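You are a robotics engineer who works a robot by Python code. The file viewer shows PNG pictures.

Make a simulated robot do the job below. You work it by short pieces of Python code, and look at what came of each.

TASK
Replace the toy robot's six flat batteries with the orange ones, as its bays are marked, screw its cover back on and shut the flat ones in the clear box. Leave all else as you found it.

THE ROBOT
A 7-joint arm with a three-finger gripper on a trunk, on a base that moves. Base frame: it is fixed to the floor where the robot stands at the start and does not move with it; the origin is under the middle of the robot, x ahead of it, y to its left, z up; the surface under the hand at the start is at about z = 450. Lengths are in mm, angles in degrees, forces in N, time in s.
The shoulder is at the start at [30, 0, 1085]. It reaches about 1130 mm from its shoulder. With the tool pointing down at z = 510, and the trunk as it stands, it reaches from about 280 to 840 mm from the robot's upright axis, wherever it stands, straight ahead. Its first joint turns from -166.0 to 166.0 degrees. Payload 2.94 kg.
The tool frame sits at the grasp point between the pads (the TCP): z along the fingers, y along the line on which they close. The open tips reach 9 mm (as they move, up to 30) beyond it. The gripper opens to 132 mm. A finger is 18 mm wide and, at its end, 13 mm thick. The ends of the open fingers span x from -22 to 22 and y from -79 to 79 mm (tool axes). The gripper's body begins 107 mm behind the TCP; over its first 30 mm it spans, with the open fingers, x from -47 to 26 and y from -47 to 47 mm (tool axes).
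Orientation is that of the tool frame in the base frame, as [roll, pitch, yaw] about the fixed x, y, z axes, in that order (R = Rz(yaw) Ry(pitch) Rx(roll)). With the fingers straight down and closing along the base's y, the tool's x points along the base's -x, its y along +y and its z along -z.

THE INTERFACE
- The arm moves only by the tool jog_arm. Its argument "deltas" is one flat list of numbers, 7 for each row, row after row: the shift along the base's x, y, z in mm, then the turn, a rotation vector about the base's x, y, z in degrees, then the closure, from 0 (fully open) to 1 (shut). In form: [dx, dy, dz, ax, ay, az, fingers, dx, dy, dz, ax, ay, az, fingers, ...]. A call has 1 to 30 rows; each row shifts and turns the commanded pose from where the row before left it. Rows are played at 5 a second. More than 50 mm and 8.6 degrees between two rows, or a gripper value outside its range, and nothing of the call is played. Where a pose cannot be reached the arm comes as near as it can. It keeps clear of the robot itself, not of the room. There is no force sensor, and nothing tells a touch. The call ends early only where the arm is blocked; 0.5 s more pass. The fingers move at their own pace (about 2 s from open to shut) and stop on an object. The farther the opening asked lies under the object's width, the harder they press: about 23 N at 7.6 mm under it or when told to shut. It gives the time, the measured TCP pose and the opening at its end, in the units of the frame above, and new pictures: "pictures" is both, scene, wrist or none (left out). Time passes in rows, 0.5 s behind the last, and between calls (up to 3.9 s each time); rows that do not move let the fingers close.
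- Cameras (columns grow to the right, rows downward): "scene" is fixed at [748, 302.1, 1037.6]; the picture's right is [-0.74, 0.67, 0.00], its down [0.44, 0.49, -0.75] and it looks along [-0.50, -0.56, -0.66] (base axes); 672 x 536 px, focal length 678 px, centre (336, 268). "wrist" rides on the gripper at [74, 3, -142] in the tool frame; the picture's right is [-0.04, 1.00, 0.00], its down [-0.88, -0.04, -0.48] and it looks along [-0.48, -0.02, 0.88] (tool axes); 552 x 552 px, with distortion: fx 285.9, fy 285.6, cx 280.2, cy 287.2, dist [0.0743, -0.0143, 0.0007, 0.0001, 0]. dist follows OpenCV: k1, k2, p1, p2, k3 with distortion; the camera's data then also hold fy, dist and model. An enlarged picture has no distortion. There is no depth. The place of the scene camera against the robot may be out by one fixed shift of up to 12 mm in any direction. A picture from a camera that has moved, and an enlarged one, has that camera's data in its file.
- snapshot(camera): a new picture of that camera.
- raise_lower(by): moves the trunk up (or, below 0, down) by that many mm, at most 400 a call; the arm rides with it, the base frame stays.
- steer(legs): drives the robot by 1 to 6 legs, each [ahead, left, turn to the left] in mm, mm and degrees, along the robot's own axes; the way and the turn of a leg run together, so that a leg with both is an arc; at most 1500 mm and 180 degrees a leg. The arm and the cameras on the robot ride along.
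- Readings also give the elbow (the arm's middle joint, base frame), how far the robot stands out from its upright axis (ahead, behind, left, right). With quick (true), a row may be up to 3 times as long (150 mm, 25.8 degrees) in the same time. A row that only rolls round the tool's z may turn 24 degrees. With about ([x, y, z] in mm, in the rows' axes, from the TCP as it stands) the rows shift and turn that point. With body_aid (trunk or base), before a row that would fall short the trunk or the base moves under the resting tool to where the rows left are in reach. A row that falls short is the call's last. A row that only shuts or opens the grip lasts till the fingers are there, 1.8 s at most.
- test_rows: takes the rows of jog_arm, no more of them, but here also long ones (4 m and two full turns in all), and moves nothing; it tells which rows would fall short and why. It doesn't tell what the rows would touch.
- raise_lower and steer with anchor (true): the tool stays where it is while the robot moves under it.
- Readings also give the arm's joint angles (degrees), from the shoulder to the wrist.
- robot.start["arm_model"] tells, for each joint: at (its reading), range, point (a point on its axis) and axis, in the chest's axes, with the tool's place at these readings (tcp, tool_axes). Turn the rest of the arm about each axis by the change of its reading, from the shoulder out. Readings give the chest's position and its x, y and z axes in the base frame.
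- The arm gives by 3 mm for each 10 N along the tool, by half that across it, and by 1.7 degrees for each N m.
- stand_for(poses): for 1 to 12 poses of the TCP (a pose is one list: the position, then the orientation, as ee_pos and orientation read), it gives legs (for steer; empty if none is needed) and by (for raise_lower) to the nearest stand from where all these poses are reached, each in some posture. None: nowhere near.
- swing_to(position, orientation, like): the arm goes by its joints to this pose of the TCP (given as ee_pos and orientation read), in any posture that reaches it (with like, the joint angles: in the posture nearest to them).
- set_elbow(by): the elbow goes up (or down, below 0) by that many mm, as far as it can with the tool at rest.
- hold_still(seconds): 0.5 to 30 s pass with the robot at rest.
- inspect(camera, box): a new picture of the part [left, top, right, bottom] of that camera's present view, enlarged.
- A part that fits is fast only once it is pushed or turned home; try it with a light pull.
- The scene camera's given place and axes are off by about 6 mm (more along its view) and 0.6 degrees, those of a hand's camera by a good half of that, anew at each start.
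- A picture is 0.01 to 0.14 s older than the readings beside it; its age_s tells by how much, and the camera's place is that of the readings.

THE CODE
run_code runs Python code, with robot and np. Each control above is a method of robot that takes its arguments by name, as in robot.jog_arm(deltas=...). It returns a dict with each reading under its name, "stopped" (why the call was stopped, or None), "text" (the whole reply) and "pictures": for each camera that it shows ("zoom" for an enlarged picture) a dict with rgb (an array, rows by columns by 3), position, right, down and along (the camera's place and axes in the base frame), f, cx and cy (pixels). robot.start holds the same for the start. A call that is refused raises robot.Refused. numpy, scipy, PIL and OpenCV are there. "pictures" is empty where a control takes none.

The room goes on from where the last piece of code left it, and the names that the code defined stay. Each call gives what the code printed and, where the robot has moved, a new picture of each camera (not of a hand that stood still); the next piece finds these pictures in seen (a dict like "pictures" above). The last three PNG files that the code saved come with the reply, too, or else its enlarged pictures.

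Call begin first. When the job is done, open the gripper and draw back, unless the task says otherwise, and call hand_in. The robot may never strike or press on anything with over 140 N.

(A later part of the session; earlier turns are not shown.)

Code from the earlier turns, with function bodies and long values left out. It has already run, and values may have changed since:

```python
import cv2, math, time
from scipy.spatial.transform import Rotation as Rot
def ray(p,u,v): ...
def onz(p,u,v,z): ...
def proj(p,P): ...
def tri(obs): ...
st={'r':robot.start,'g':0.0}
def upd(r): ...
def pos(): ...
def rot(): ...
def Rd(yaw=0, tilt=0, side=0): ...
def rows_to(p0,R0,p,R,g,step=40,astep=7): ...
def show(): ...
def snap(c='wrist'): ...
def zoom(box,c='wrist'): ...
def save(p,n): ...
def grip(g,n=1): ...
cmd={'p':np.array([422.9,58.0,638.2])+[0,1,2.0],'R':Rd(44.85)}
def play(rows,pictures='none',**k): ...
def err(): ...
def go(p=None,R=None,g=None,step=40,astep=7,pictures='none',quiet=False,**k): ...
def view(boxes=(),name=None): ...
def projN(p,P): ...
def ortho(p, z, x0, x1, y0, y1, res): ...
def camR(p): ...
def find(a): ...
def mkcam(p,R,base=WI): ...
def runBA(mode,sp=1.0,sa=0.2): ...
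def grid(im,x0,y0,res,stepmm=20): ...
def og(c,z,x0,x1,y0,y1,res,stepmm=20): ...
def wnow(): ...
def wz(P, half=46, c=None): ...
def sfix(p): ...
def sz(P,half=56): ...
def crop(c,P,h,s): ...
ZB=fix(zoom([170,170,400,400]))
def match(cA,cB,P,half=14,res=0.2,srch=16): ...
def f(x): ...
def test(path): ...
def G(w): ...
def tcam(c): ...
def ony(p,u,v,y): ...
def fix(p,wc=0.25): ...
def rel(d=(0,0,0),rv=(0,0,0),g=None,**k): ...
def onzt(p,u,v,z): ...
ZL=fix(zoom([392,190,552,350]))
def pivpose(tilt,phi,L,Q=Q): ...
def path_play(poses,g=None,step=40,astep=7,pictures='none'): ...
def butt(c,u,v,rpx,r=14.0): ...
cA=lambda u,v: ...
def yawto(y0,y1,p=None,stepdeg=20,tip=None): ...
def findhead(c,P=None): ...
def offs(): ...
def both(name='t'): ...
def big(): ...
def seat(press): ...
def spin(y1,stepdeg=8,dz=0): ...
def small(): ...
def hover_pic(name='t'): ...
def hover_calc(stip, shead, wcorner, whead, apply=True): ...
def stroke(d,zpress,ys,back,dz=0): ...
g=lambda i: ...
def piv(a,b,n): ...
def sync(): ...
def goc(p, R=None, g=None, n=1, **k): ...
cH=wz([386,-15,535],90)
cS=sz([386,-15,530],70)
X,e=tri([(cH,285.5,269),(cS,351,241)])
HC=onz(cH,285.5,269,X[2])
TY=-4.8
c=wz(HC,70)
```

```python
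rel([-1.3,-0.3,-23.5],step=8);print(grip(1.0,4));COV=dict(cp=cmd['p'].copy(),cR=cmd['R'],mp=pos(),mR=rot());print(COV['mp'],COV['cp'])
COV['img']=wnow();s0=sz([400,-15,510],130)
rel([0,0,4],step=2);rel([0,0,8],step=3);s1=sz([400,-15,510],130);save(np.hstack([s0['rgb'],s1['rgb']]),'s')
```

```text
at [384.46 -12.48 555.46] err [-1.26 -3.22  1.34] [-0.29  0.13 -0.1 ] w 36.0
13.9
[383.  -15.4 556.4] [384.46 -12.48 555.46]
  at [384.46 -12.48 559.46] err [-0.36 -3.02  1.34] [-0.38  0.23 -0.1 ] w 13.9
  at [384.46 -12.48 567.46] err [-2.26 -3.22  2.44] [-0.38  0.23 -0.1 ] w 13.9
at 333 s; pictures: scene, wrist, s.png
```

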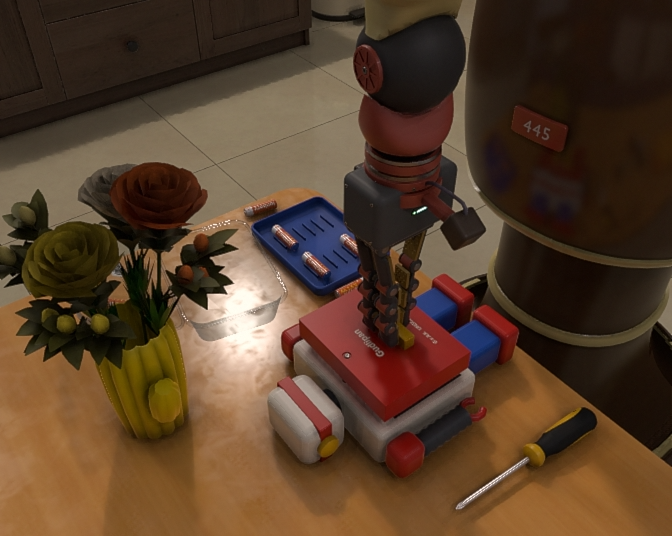

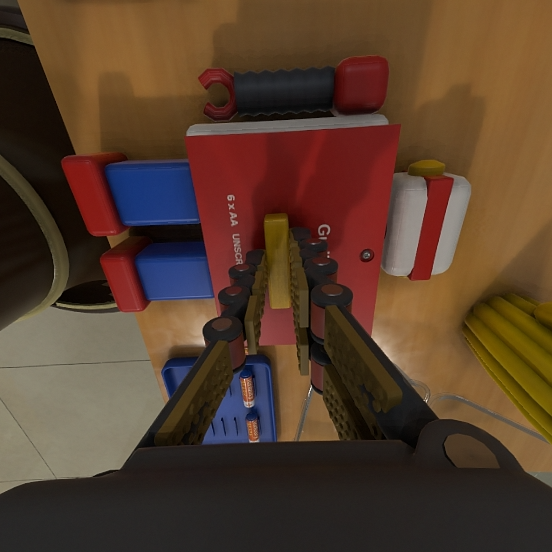

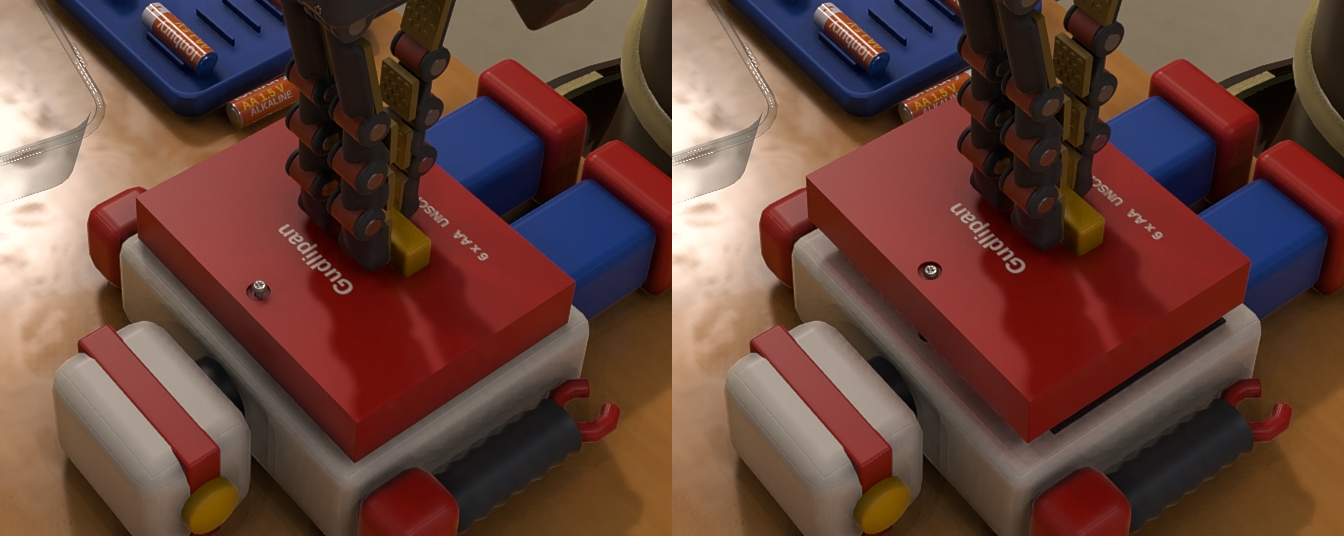

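```python
T=onz(s0,357,421,524.5);o,d=ray(s0,356,462);tt=((T[:2]-o[:2])@d[:2])/(d[:2]@d[:2]);print('corner',T,'bottom',o+tt*d)
rel([0,0,45],step=8);save(sz([420,-15,540],110),'s')
go([450,60,615],step=20);go([560,112,600],step=20);go([560,112,525],step=15)
upd(robot.hold_still(seconds=0.5));save(sz([385,-15,510],100),'s2')
```

```text
corner [454.82  51.   524.5 ] bottom [454.23  51.66 499.07]
  at [384.46 -12.48 612.46] err [-1.16 -1.72  1.94] [-0.38  0.23 -0.1 ] w 13.9
  at [450.  60. 615.] err [-2.6 -1.4  1.4] [-0.29  0.13 -0.1 ] w 13.9
  at [560. 112. 600.] err [-4. -4. -0.] [-1.93 -1.44  0.03] w 13.9
  at [560. 112. 525.] err [-3.7 -4.1 75.2] [-2.02 -1.34  0.02] w 13.9
at 343 s; pictures: scene, wrist, s.png, s2.png
```

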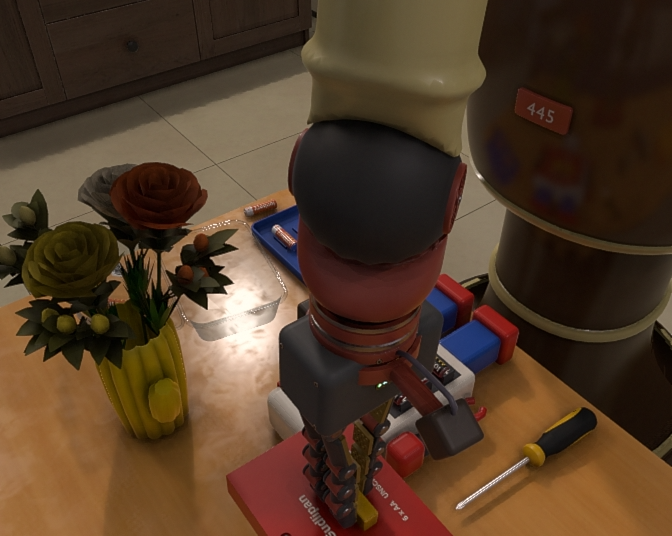

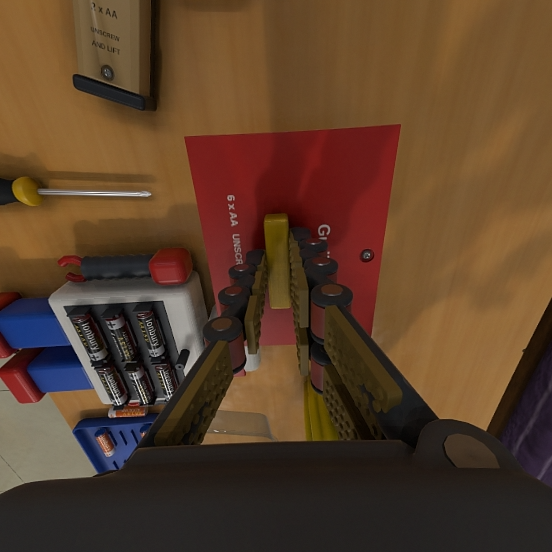

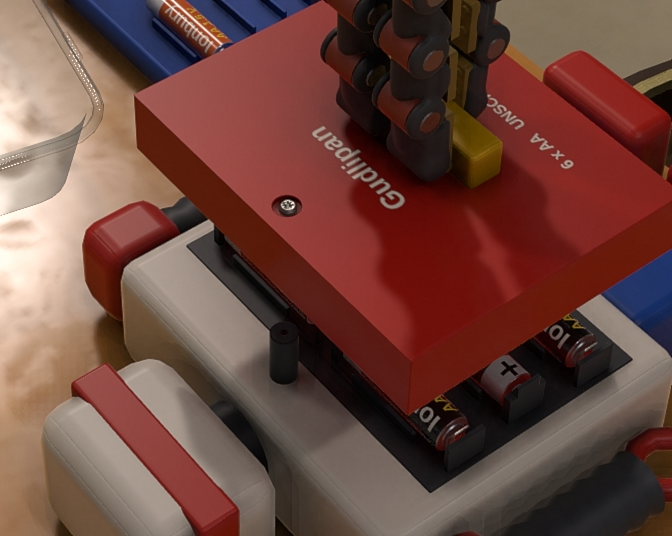

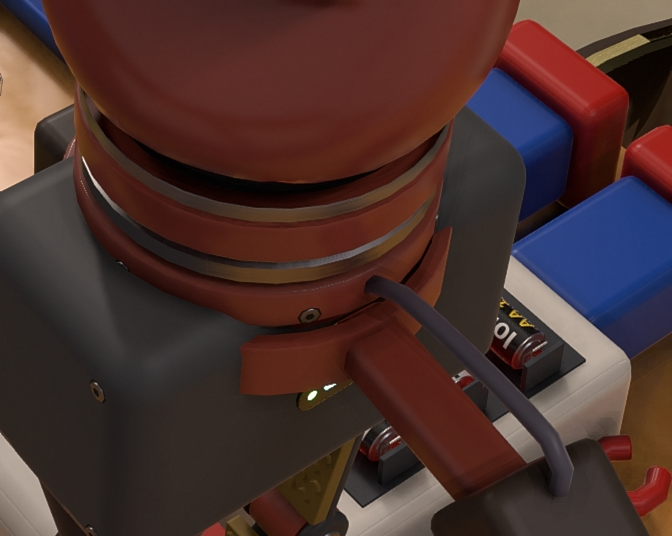

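```python
print(st['r']['text'])
r=robot.test_rows(deltas=[0,0,-15,0,0,0,1]*5);print(r['text'])
r=robot.test_rows(deltas=[0,0,0,0,0,0,1]);print(r)
```

```text
time_s: 343.3
ee_pos: [556.3, 107.9, 600.2]
orientation: [178.5, 1.9, 85.2]
grip_width: 13.9
joint angles: [-12.8, 66.1, -5.4, 109.9, 164.2, -8.4, -56.7]
elbow: [438.1, 92.0, 1271.1]
trunk travel left (down, up): [-173.0, 367.0]
robot x, y, heading: [-1.8, -1.7, -0.0]
stands out: [611.0, 270.0, 270.0, 270.0]
chest position: [6.9, 1.9, 1108.8]
chest axes: [[1.0, 0.0, -0.0057], [0.0, 1.0, -0.0021], [0.0057, 0.0021, 1.0]]
every row is in reach
{'stopped': None, 'text': 'every row is in reach', 'every row is in reach': '', 'pictures': {}}
at 343 s; pictures: scene, wrist
```

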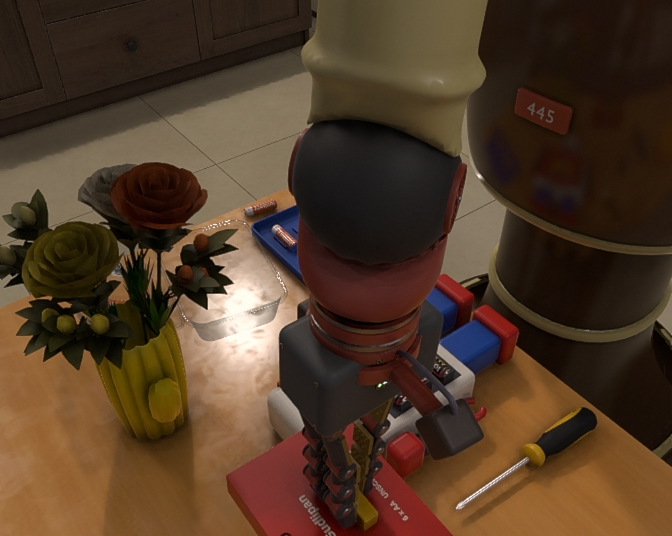

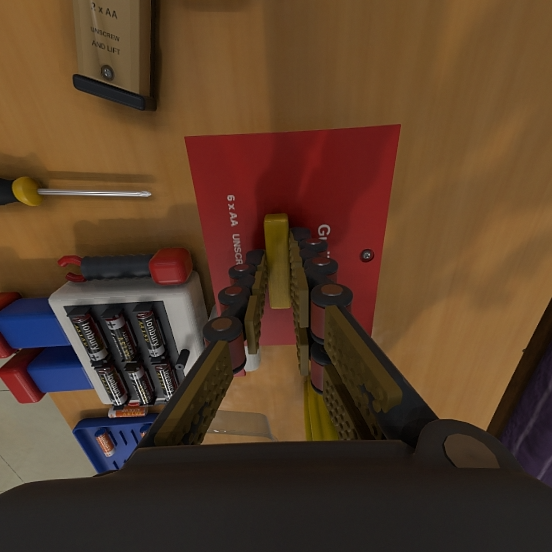

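```python
class Short(Exception): pass
def resync():
    cmd['p']=pos();cmd['R']=rot()
def play(rows,pictures='none',tol=9,**k):
    r=None
    for i in range(0,len(rows),30):
        ch=rows[i:i+30]
        r=upd(robot.jog_arm(deltas=[float(x) for row in ch for x in row],pictures=pictures if i+30>=len(rows) else 'none',**k))
        for row in ch:
            cmd['p']=cmd['p']+np.array(row[:3]);cmd['R']=Rot.from_rotvec(row[3:6],degrees=True)*cmd['R']
        st['g']=ch[-1][6];e,ea=err()
        if r.get('stopped') or np.linalg.norm(e)>tol or np.linalg.norm(ea)>2.0 or 'short' in r['text']:
            print(e,ea,r['text']);resync();raise Short()
    return r
resync()
test([([560,112,600],Rd(TY-90)),([560,112,510],Rd(TY-90))])
test([([556,108,530],rot()),([560,112,510],Rd(TY-90))])
```

```text
2 would fall short: row 1, 2 (row 1: joint 5 at its end (1 is at the shoulder); short by 6.0 mm and 2.0 degrees; another posture of the arm reaches the last pose; with body_aid the robot looks for a place from which the rows are in reach)
2 would fall short: row 2 (row 2: joint 5 at its end (1 is at the shoulder); short by 15.0 mm and 2.0 degrees; another posture of the arm reaches the last pose; with body_aid the robot looks for a place from which the rows are in reach)
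at 343 s; pictures: scene, wrist
```

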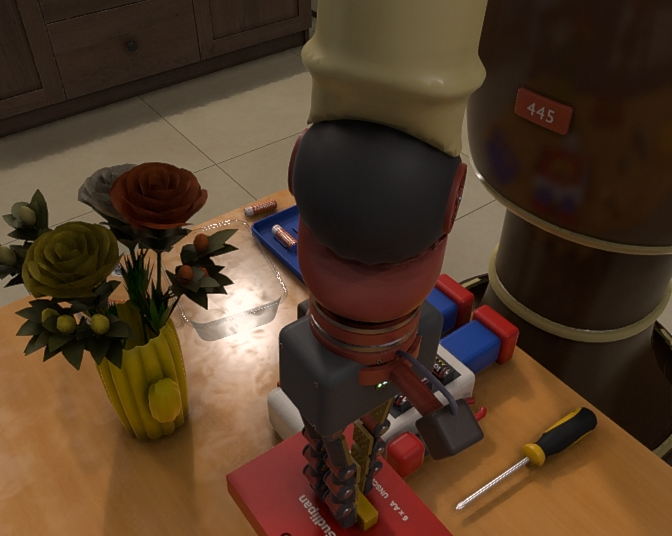

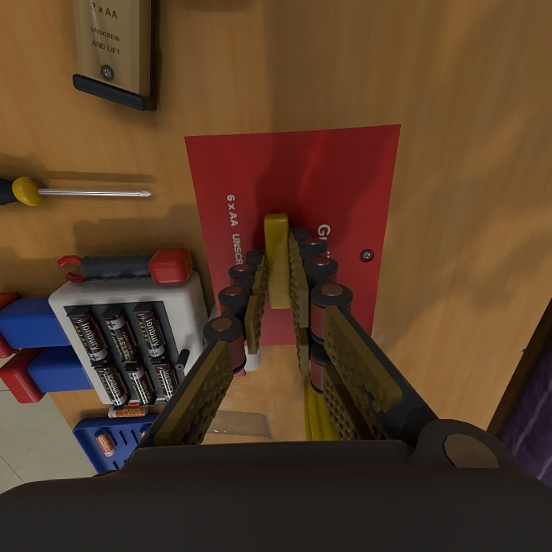

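```python
R=rot();test([([530,150,660],R)])
def ori(R): return [float(x) for x in R.as_euler('xyz',degrees=True)]
def swing(p,R,like):
    r=upd(robot.swing_to(position=[float(x) for x in p],orientation=ori(R),like=[float(x) for x in like]));cmd['p']=np.array(p,float);cmd['R']=R;show();print(err());return r
try:
    go([545,115,650],R,step=20)
except Short: pass
show()
```

```text
1 would fall short: row 1 (row 1: joint 5 at its end (1 is at the shoulder); short by 39.0 mm and 0.0 degrees; another posture of the arm reaches the last pose; with body_aid the robot looks for a place from which the rows are in reach)
[  7.6  -5.3 -30.2] [-0.13 -0.39 -0.09] time_s: 344.7
ee_pos: [552.6, 109.7, 619.8]
orientation: [178.1, 2.0, 85.1]
grip_width: 13.9
joint angles: [-13.1, 63.8, -5.9, 112.2, 164.3, -8.8, -56.6]
elbow: [428.1, 92.2, 1291.1]
out of reach, approached as far as the arm can: row 2 (row 2: joint 5 at its end (1 is at the shoulder); short by 16.0 mm and 0.0 degrees)
joints allow a turn about the tool's z of: [220.0, -110.0]
trunk travel left (down, up): [-173.0, 367.0]
robot x, y, heading: [-1.8, -1.7, -0.0]
stands out: [606.0, 270.0, 270.0, 270.0]
chest position: [6.8, 1.9, 1108.8]
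chest axes: [[1.0, 0.0, -0.0057], [0.0, 1.0, -0.0021], [0.0057, 0.0021, 1.0]]
t 344.7 pos [552.6, 109.7, 619.8] ori [178.1, 2.0, 85.1] w 13.9 J [-13.1, 63.8, -5.9, 112.2, 164.3, -8.8, -56.6]
at 345 s; pictures: scene, wrist
```

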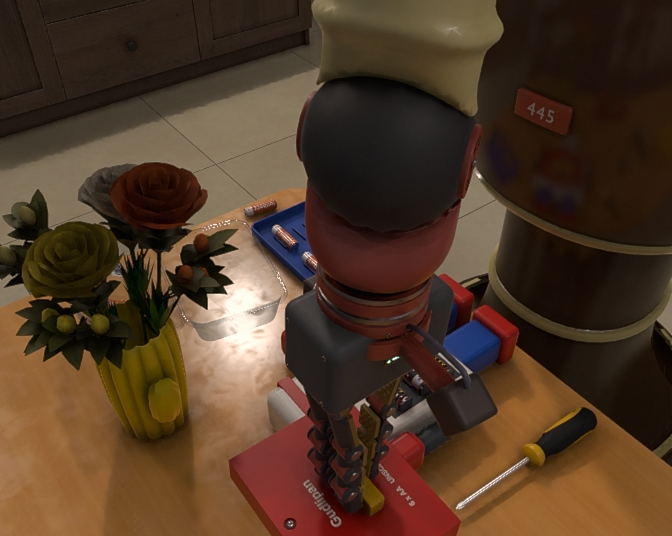

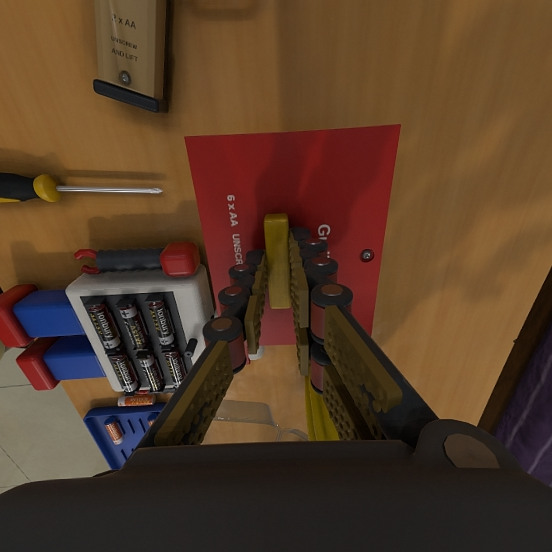

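```python
upd(robot.raise_lower(by=30));resync();show()
swing([560,135,650],Rd(TY-90),[-13.5,62,-5,112,0,11,108])
```

```text
t 345.8 pos [552.2, 111.3, 650.1] ori [178.1, 2.0, 85.1] w 13.9 J [-13.1, 64.0, -6.0, 112.2, 164.0, -8.7, -56.3]
Traceback (most recent call last):
  File "code54", line 3, in <module>
    swing([560,135,650],Rd(TY-90),[-13.5,62,-5,112,0,11,108])
    ~~~~~^^^^^^^^^^^^^^^^^^^^^^^^^^^^^^^^^^^^^^^^^^^^^^^^^^^^
  File "code53", line 5, in swing
    r=upd(robot.swing_to(position=[float(x) for x in p],orientation=ori(R),like=[float(x) for x in like]));cmd['p']=np.array(p,float);cmd['R']=R;show();print(err());return r
          ~~~~~~~~~~~~~~^^^^^^^^^^^^^^^^^^^^^^^^^^^^^^^^^^^^^^^^^^^^^^^^^^^^^^^^^^^^^^^^^^^^^^^^^^^^^^^^^
Refused: it found no way there; nothing moved
at 346 s; pictures: scene, wrist
```

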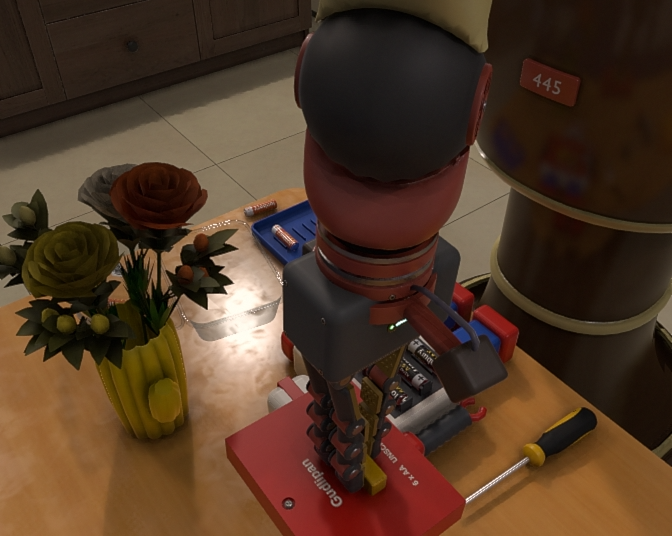

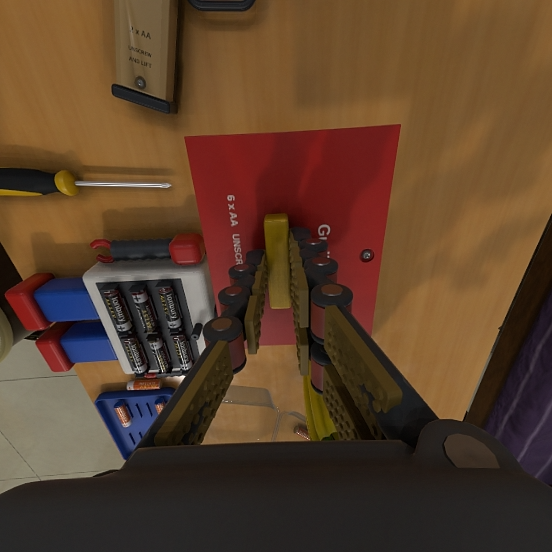

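```python
AM=robot.start['arm_model']
def fk(J):
    R=Rot.identity();t=np.zeros(3)
    for j in range(7):
        a=np.array(AM['axis'][j]);p=np.array(AM['point'][j]);Rj=Rot.from_rotvec(a/np.linalg.norm(a)*(J[j]-AM['at'][j]),degrees=True)
        t=t+R.apply(p-Rj.apply(p));R=R*Rj
    P=t+R.apply(AM['tcp']);Rt=R*Rot.from_matrix(np.array(AM['tool_axes']).T)
    C=Rot.from_matrix(np.array(st['r']['chest axes']).T)
    return np.array(st['r']['chest position'])+C.apply(P),C*Rt
J=np.array(st['r']['joint angles']);p,R=fk(J);print(p,ori(R),pos(),st['r']['orientation'])
dR=rot()*R.inv();poses=[]
for j5 in np.linspace(J[4],0,9)[1:]:
    K=J.copy();K[4]=j5;K[6]=J[6]+J[4]-j5;K[5]=-7
    Rk=dR*fk(K)[1];poses.append((cmd['p'].copy(),Rk));print(j5,np.degrees(np.arccos(-Rk.apply([0,0,1])[2])),Rk.apply([0,0,1]))
poses.append((cmd['p'].copy(),Rd(TY-90)));test(poses)
```

```text
[550.84 112.13 652.36] [178.03264715936115, 2.1014833910795234, 85.16867360519204] [552.2 111.3 650.1] [178.1, 2.0, 85.1]
143.5 5.787819526416037 [ 0.08 -0.06 -0.99]
123.0 8.272049356319723 [ 0.12 -0.08 -0.99]
102.5 10.60721824486423 [ 0.16 -0.09 -0.98]
82.0 12.657604847804722 [ 0.2  -0.08 -0.98]
61.5 14.335088130337017 [ 0.24 -0.06 -0.97]
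41.0 15.57505078704488 [ 0.27 -0.02 -0.96]
20.5 16.33164099514618 [ 0.28  0.02 -0.96]
0.0 16.577297532410807 [ 0.28  0.06 -0.96]
9 every row is in reach
at 346 s; pictures: scene, wrist
```

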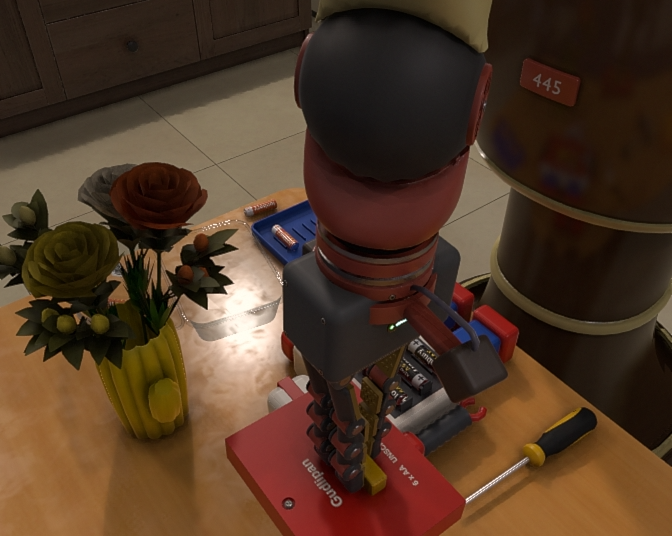

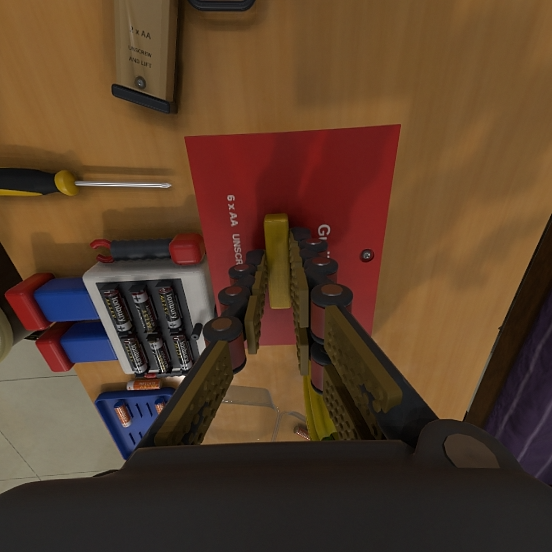

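```python
for q in poses[:-1]:
    go(*q,astep=3,quiet=True);print(st['r']['joint angles'])
```

```text
[-14.2, 60.9, -0.8, 111.6, 133.9, -6.0, -25.0]
[-15.1, 55.0, 12.2, 104.8, 110.4, -6.6, -0.7]
[-15.6, 45.9, 29.3, 95.8, 97.0, -7.5, 13.1]
[-15.8, 38.5, 42.9, 88.3, 89.6, -7.7, 20.7]
[-15.3, 32.1, 54.2, 81.7, 84.5, -6.7, 25.5]
[-14.5, 26.5, 64.2, 75.3, 80.7, -5.2, 28.3]
[-13.5, 21.6, 72.8, 69.7, 78.5, -3.1, 29.6]
[-11.8, 19.6, 76.4, 67.1, 77.4, 0.3, 29.0]
at 353 s; pictures: scene, wrist
```

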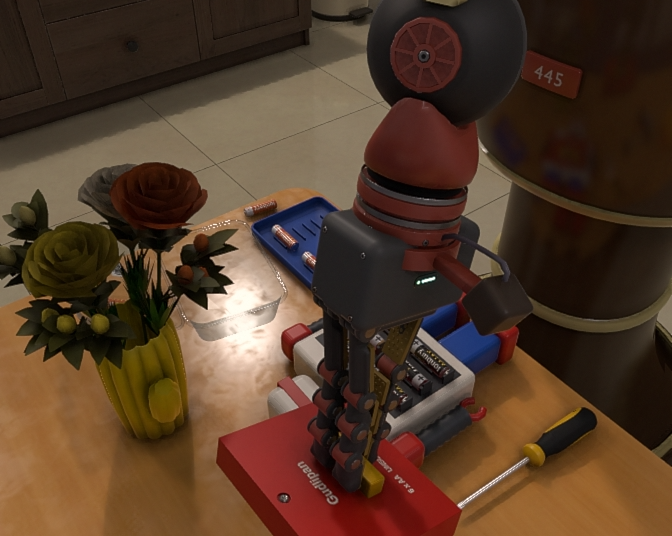

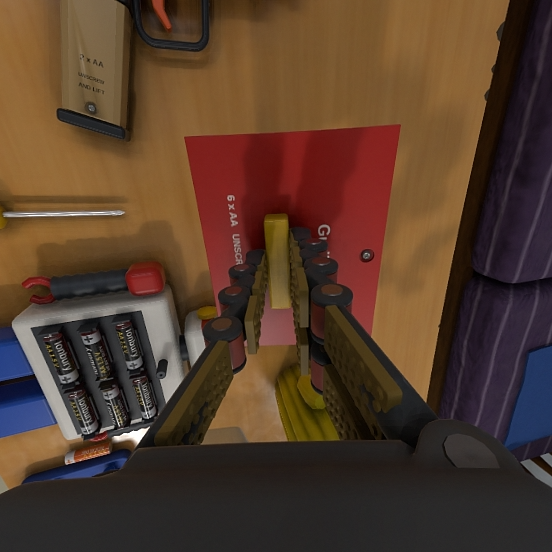

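```python
def Rz_to(zx,zy,yaw):
    z=np.array([zx,zy,-np.sqrt(1-zx*zx-zy*zy)]);ax=np.cross([0,0,-1],z);n=np.linalg.norm(ax)
    return (Rot.from_rotvec(ax/n*np.arcsin(n)) if n>1e-9 else Rot.identity())*Rd(yaw)
for zx,zy in [(0.22,0.10),(0.14,0.10),(0.06,0.06),(0,0.02),(0,0)]:
    go(R=Rz_to(zx,zy,TY-90),astep=3,quiet=True);print(st['r']['joint angles'])
```

```text
[-10.3, 25.7, 65.3, 74.2, 76.5, 3.4, 29.3]
[-9.9, 39.7, 40.4, 89.3, 71.0, 4.3, 34.0]
[-10.6, 64.5, -6.2, 114.0, 37.6, 4.4, 67.9]
[-11.4, 66.4, -9.0, 112.8, 6.5, 9.4, 99.8]
[-11.9, 66.4, -9.1, 112.6, 0.2, 9.6, 106.4]
at 358 s; pictures: scene, wrist
```

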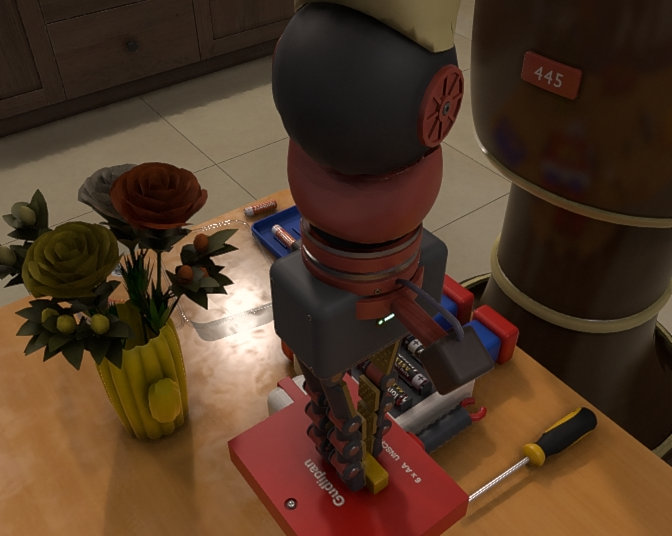

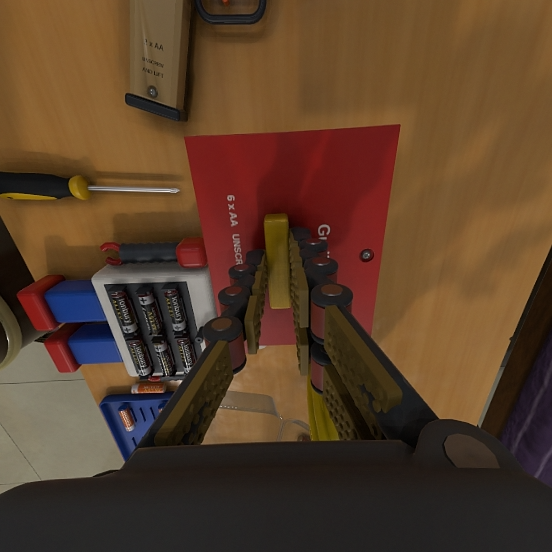

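```python
go([568,112,650]);upd(robot.raise_lower(by=-90));cmd['p']=cmd['p']+[0,0,-90];show();print(err())
goc([568,112,520],step=10);rel([0,0,-9],step=3);save(wnow(),'t0');rel([0,0,-4.5],step=1.5);COV['put']=(cmd['p'].copy(),cmd['R'],pos())
print(grip(G(34),3));save(wnow(),'t1');rel([0,0,60],step=12)
```

```text
at [568. 112. 650.] err [ 3.1  0.1 -0.1] [-0.01 -0.1   0.1 ] w 13.9
t 359.8 pos [568.8, 111.6, 561.2] ori [179.8, 0.0, 85.2] w 13.9 J [-11.6, 66.9, -8.9, 109.9, 0.1, 11.7, 106.3]
(array([ 0.8, -0.4,  1.2]), array([-0.02, -0.2 , -0.  ]))
  goc [568. 112. 520.] read-tgt [ 1.8 -0.1 -0.3] rot err [-0.02 -0.2   0.1 ] w 13.9
  at [566.56 112.16 511.24] err [1.44 1.54 0.36] [-0.02 -0.2  -0.  ] w 13.9
  at [566.56 112.16 506.74] err [ 3.14 -0.46 -0.94] [-0.02 -0.2  -0.  ] w 13.9
34.5
  at [566.56 112.16 566.74] err [ 2.44 -0.46  0.16] [-0.12 -0.19  0.  ] w 34.5
at 366 s; pictures: scene, wrist, t0.png, t1.png
```

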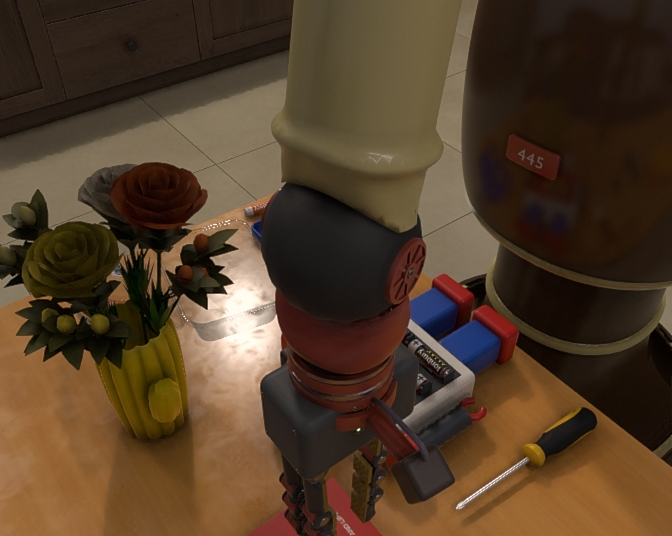

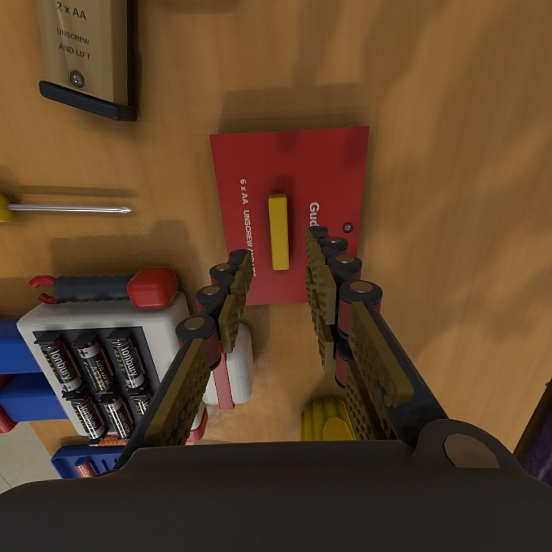

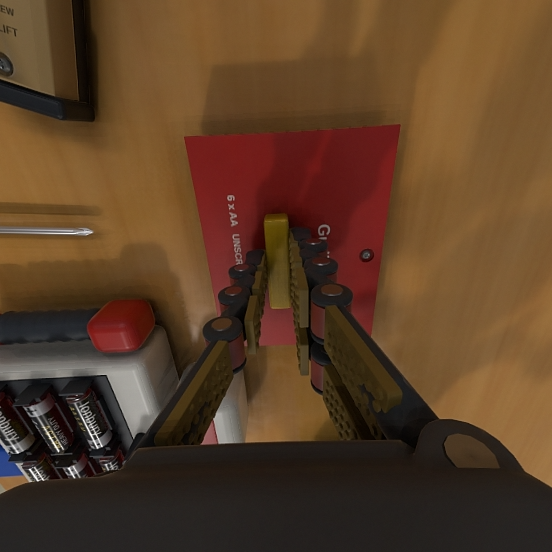

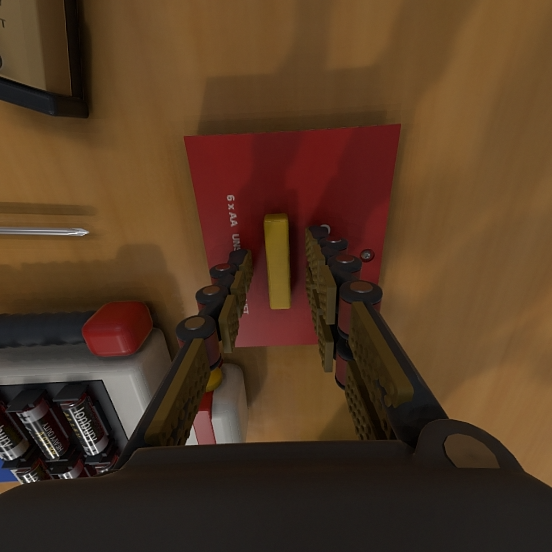

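```python
go([480,60,640],Rd(-45));go([445,-18,610],Rd(TY),g=G(60));upd(robot.hold_still(seconds=0.5));show()
BC=np.array([385,-15,510.])
B1=wz(BC,110);save(B1,'t');B1a=wz([385,-45,510],55);B1b=wz([385,15,510],55);save(np.hstack([B1a['rgb'],B1b['rgb']]),'t2')
go([400,-200,660],Rd(TY));BS=sz(BC,85);save(BS,'s')
```

```text
at [480.  60. 640.] err [ 1.  -0.8  1. ] [ 0.14 -0.42  0.  ] w 34.5
  at [445. -18. 610.] err [2.  0.  1.9] [ 0.39 -0.13 -0.1 ] w 60.3
t 370.6 pos [446.9, -16.6, 610.9] ori [179.7, 0.1, 175.0] w 60.3 J [2.6, 51.1, 2.5, 127.3, -11.8, -1.2, 14.3]
  at [ 400. -200.  660.] err [ 1.  -0.7  1.5] [ 0.09 -0.11 -0.3 ] w 60.3
at 373 s; pictures: scene, wrist, t.png, t2.png, s.png
```

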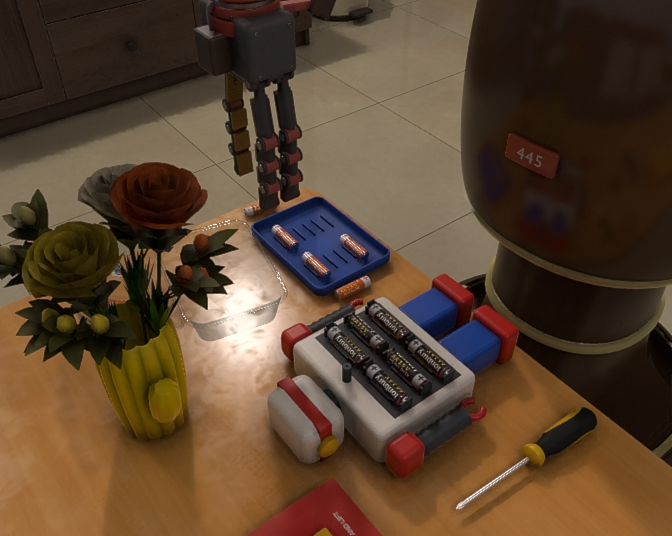

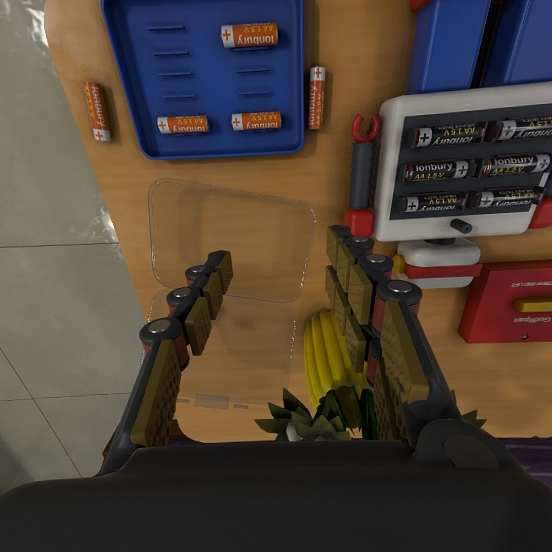

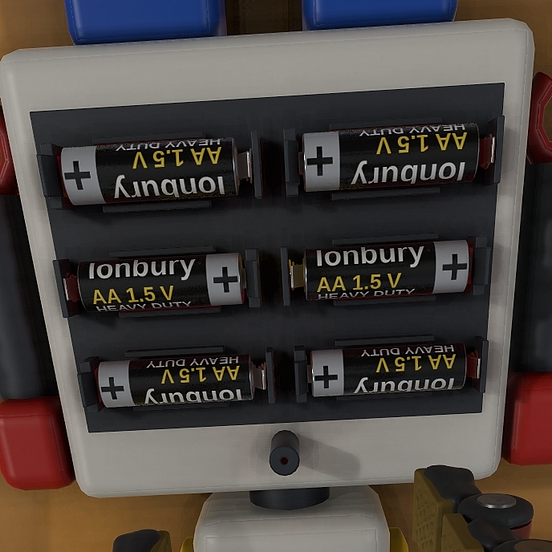

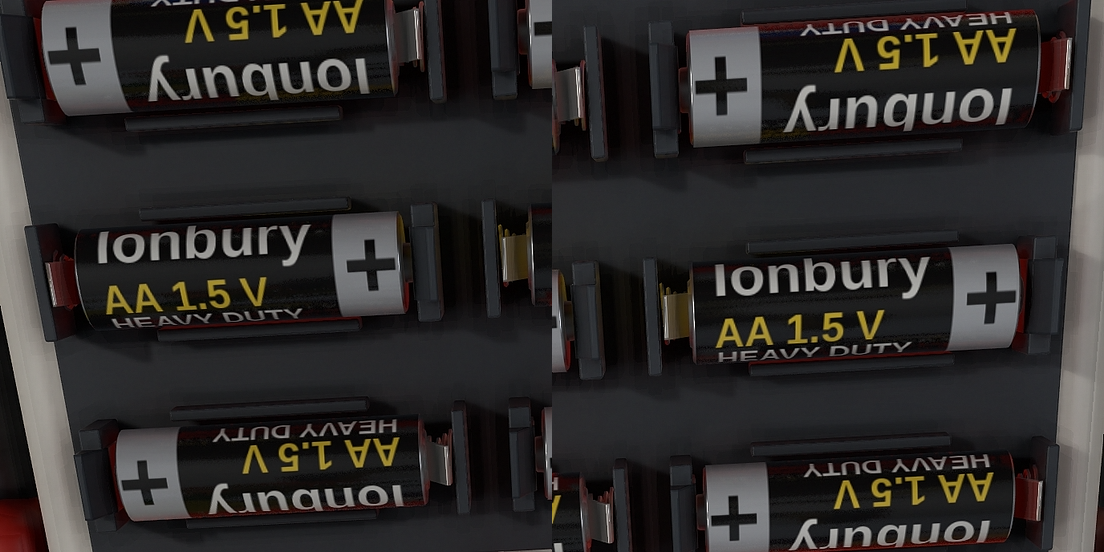

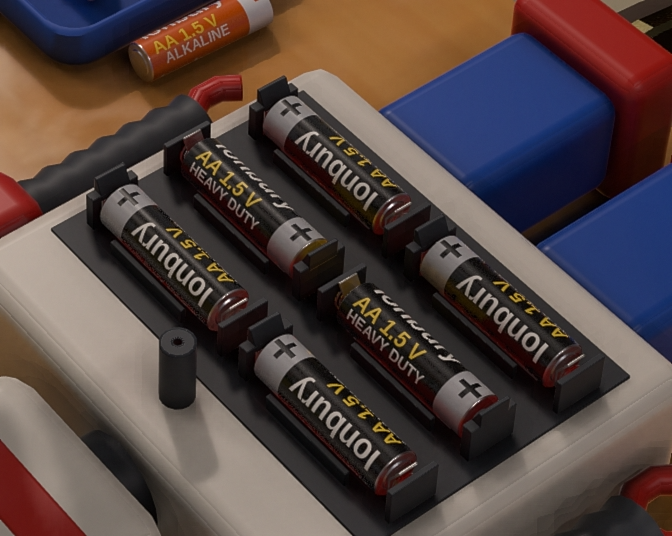

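```python
a=sz([405,5,508]);b=sz([375,-45,508]);save(np.hstack([cv2.convertScaleAbs(a['rgb'],alpha=1.7),cv2.convertScaleAbs(b['rgb'],alpha=1.7)]),'s')
for n,w,s in [('+ r0c0',(80,175),(290,107)),('+ r0c1',(319,160),(449,252)),('+ r1c0',(226,279),(303,236)),('+ r1c1',(456,267),(471,392)),('+ r2c0',(114,386),(128,200)),('+ r2c1',(326,377),(285,349)),('post',(284,460),(177,341)),('plate',(87,432),(52,230)),('plate',(505,83),(630,378))]:
    print(n,tri([(B1,*w),(BS,*s)]))
TC=np.array([385.,-15.]);RT=Rot.from_euler('z',TY,degrees=True)
def t2b(u,v,z): return np.r_[TC,0]+RT.apply([u,v,z])
def b2t(P): return RT.inv().apply(np.array(P,float)-np.r_[TC,0])
def tcamT(c):
    return mkcam(b2t(c['position']),RT.inv()*Rot.from_matrix(camR(c)),c)
save(cv2.convertScaleAbs(og(tcamT(B1),508.5,-50,65,-75,75,0.125,10),alpha=1.5),'o1')
```

```text
+ r0c0 (array([353.4 , -66.23, 513.41]), [0.25, 0.25])
+ r0c1 (array([358.97,   1.52, 511.93]), [0.2, 0.2])
+ r1c0 (array([385.02, -29.55, 512.17]), [0.93, 0.93])
+ r1c1 (array([391.37,  39.1 , 513.47]), [0.54, 0.54])
+ r2c0 (array([411.23, -71.47, 511.74]), [0.6, 0.6])
+ r2c1 (array([417.37,  -3.06, 513.79]), [0.71, 0.71])
post (array([440.34, -19.85, 520.36]), [0.73, 0.73])
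plate (array([426.65, -87.46, 498.37]), [1.53, 1.53])
plate (array([346.77,  57.1 , 499.27]), [0.23, 0.23])
at 373 s; pictures: s.png, o1.png
```

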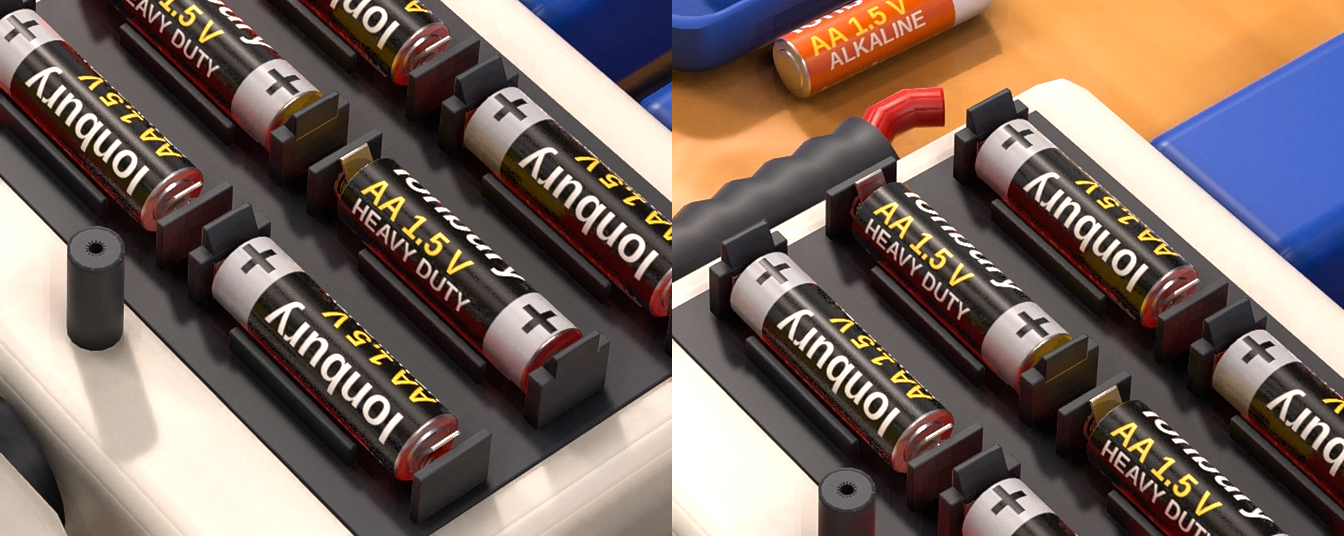

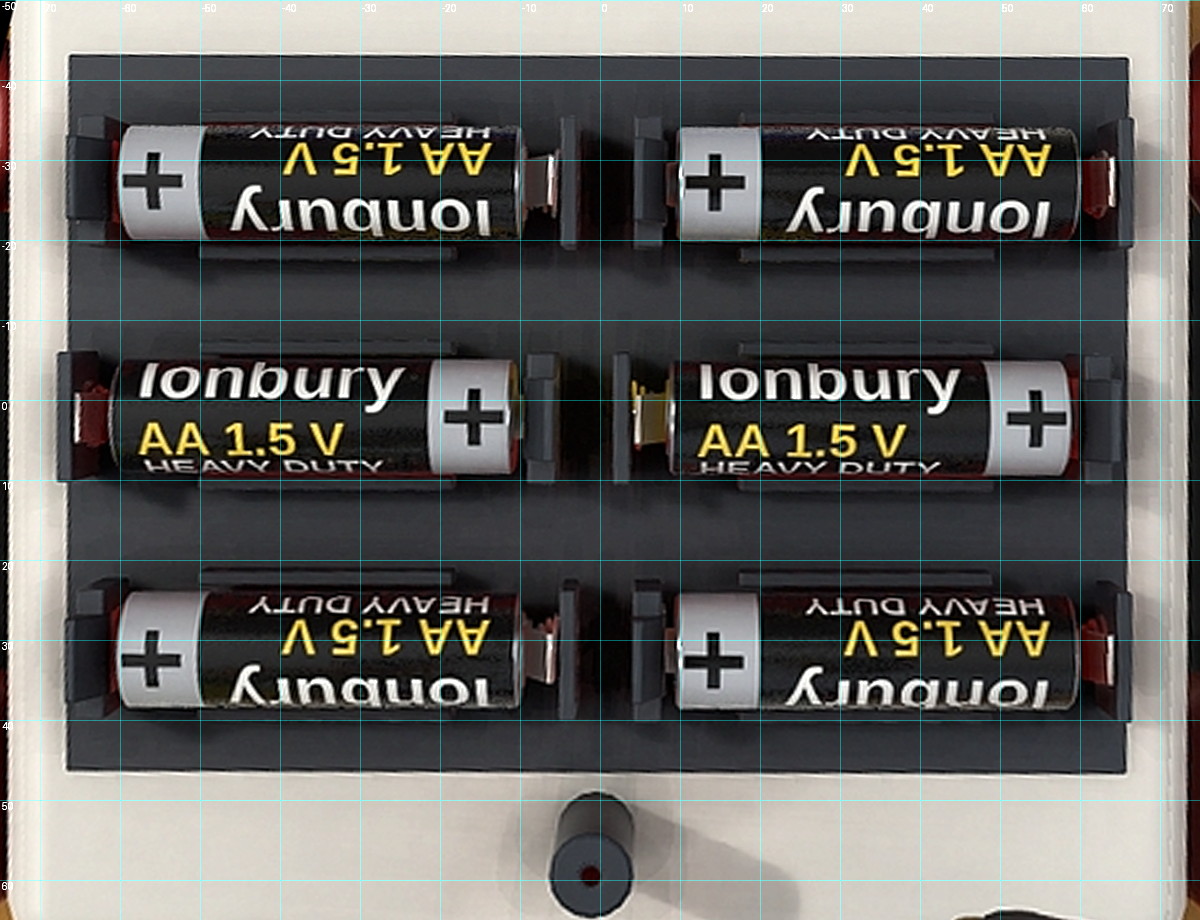

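```python
print(tri([(ZB,375,360),(ZL,222,380)]),tri([(ZB,95,308),(ZL,447,292)]))
go([455,-270,640],Rd(-10),g=G(90));upd(robot.hold_still(seconds=0.5));X1=wnow();X1z=fix(zoom([130,60,430,360]))
go([400,-300,640],Rd(-80));upd(robot.hold_still(seconds=0.5));X2=wnow();X2z=fix(zoom([150,60,500,410]))
go([420,-300,640],Rd(-10));show()
f=lambda c,z:cv2.convertScaleAbs(og(c,z,340,640,-400,-150,0.4),alpha=1.3)
save(np.hstack([f(X1z,495),f(X2z,495)]),'o1');save(np.hstack([X1z['rgb'],X2z['rgb']]),'t')
```

```text
(array([ 511.16, -189.88,  497.  ]), [1.17, 1.17]) (array([ 473.87, -356.62,  487.44]), [2.62, 2.62])
  at [ 455. -270.  640.] err [2.  1.4 0.7] [ 0.12  0.08 -0.1 ] w 90.6
  at [ 400. -300.  640.] err [1.1 1.2 1. ] [-0.12  0.08 -0.5 ] w 90.6
  at [ 420. -300.  640.] err [1.7 0.5 0.7] [ 0.25  0.26 -0.3 ] w 90.6
t 380.7 pos [421.7, -299.5, 640.7] ori [179.8, -0.3, 169.7] w 90.6 J [37.5, 51.8, -2.7, 120.2, 0.8, 10.8, -28.0]
at 381 s; pictures: scene, wrist, o1.png, t.png
```

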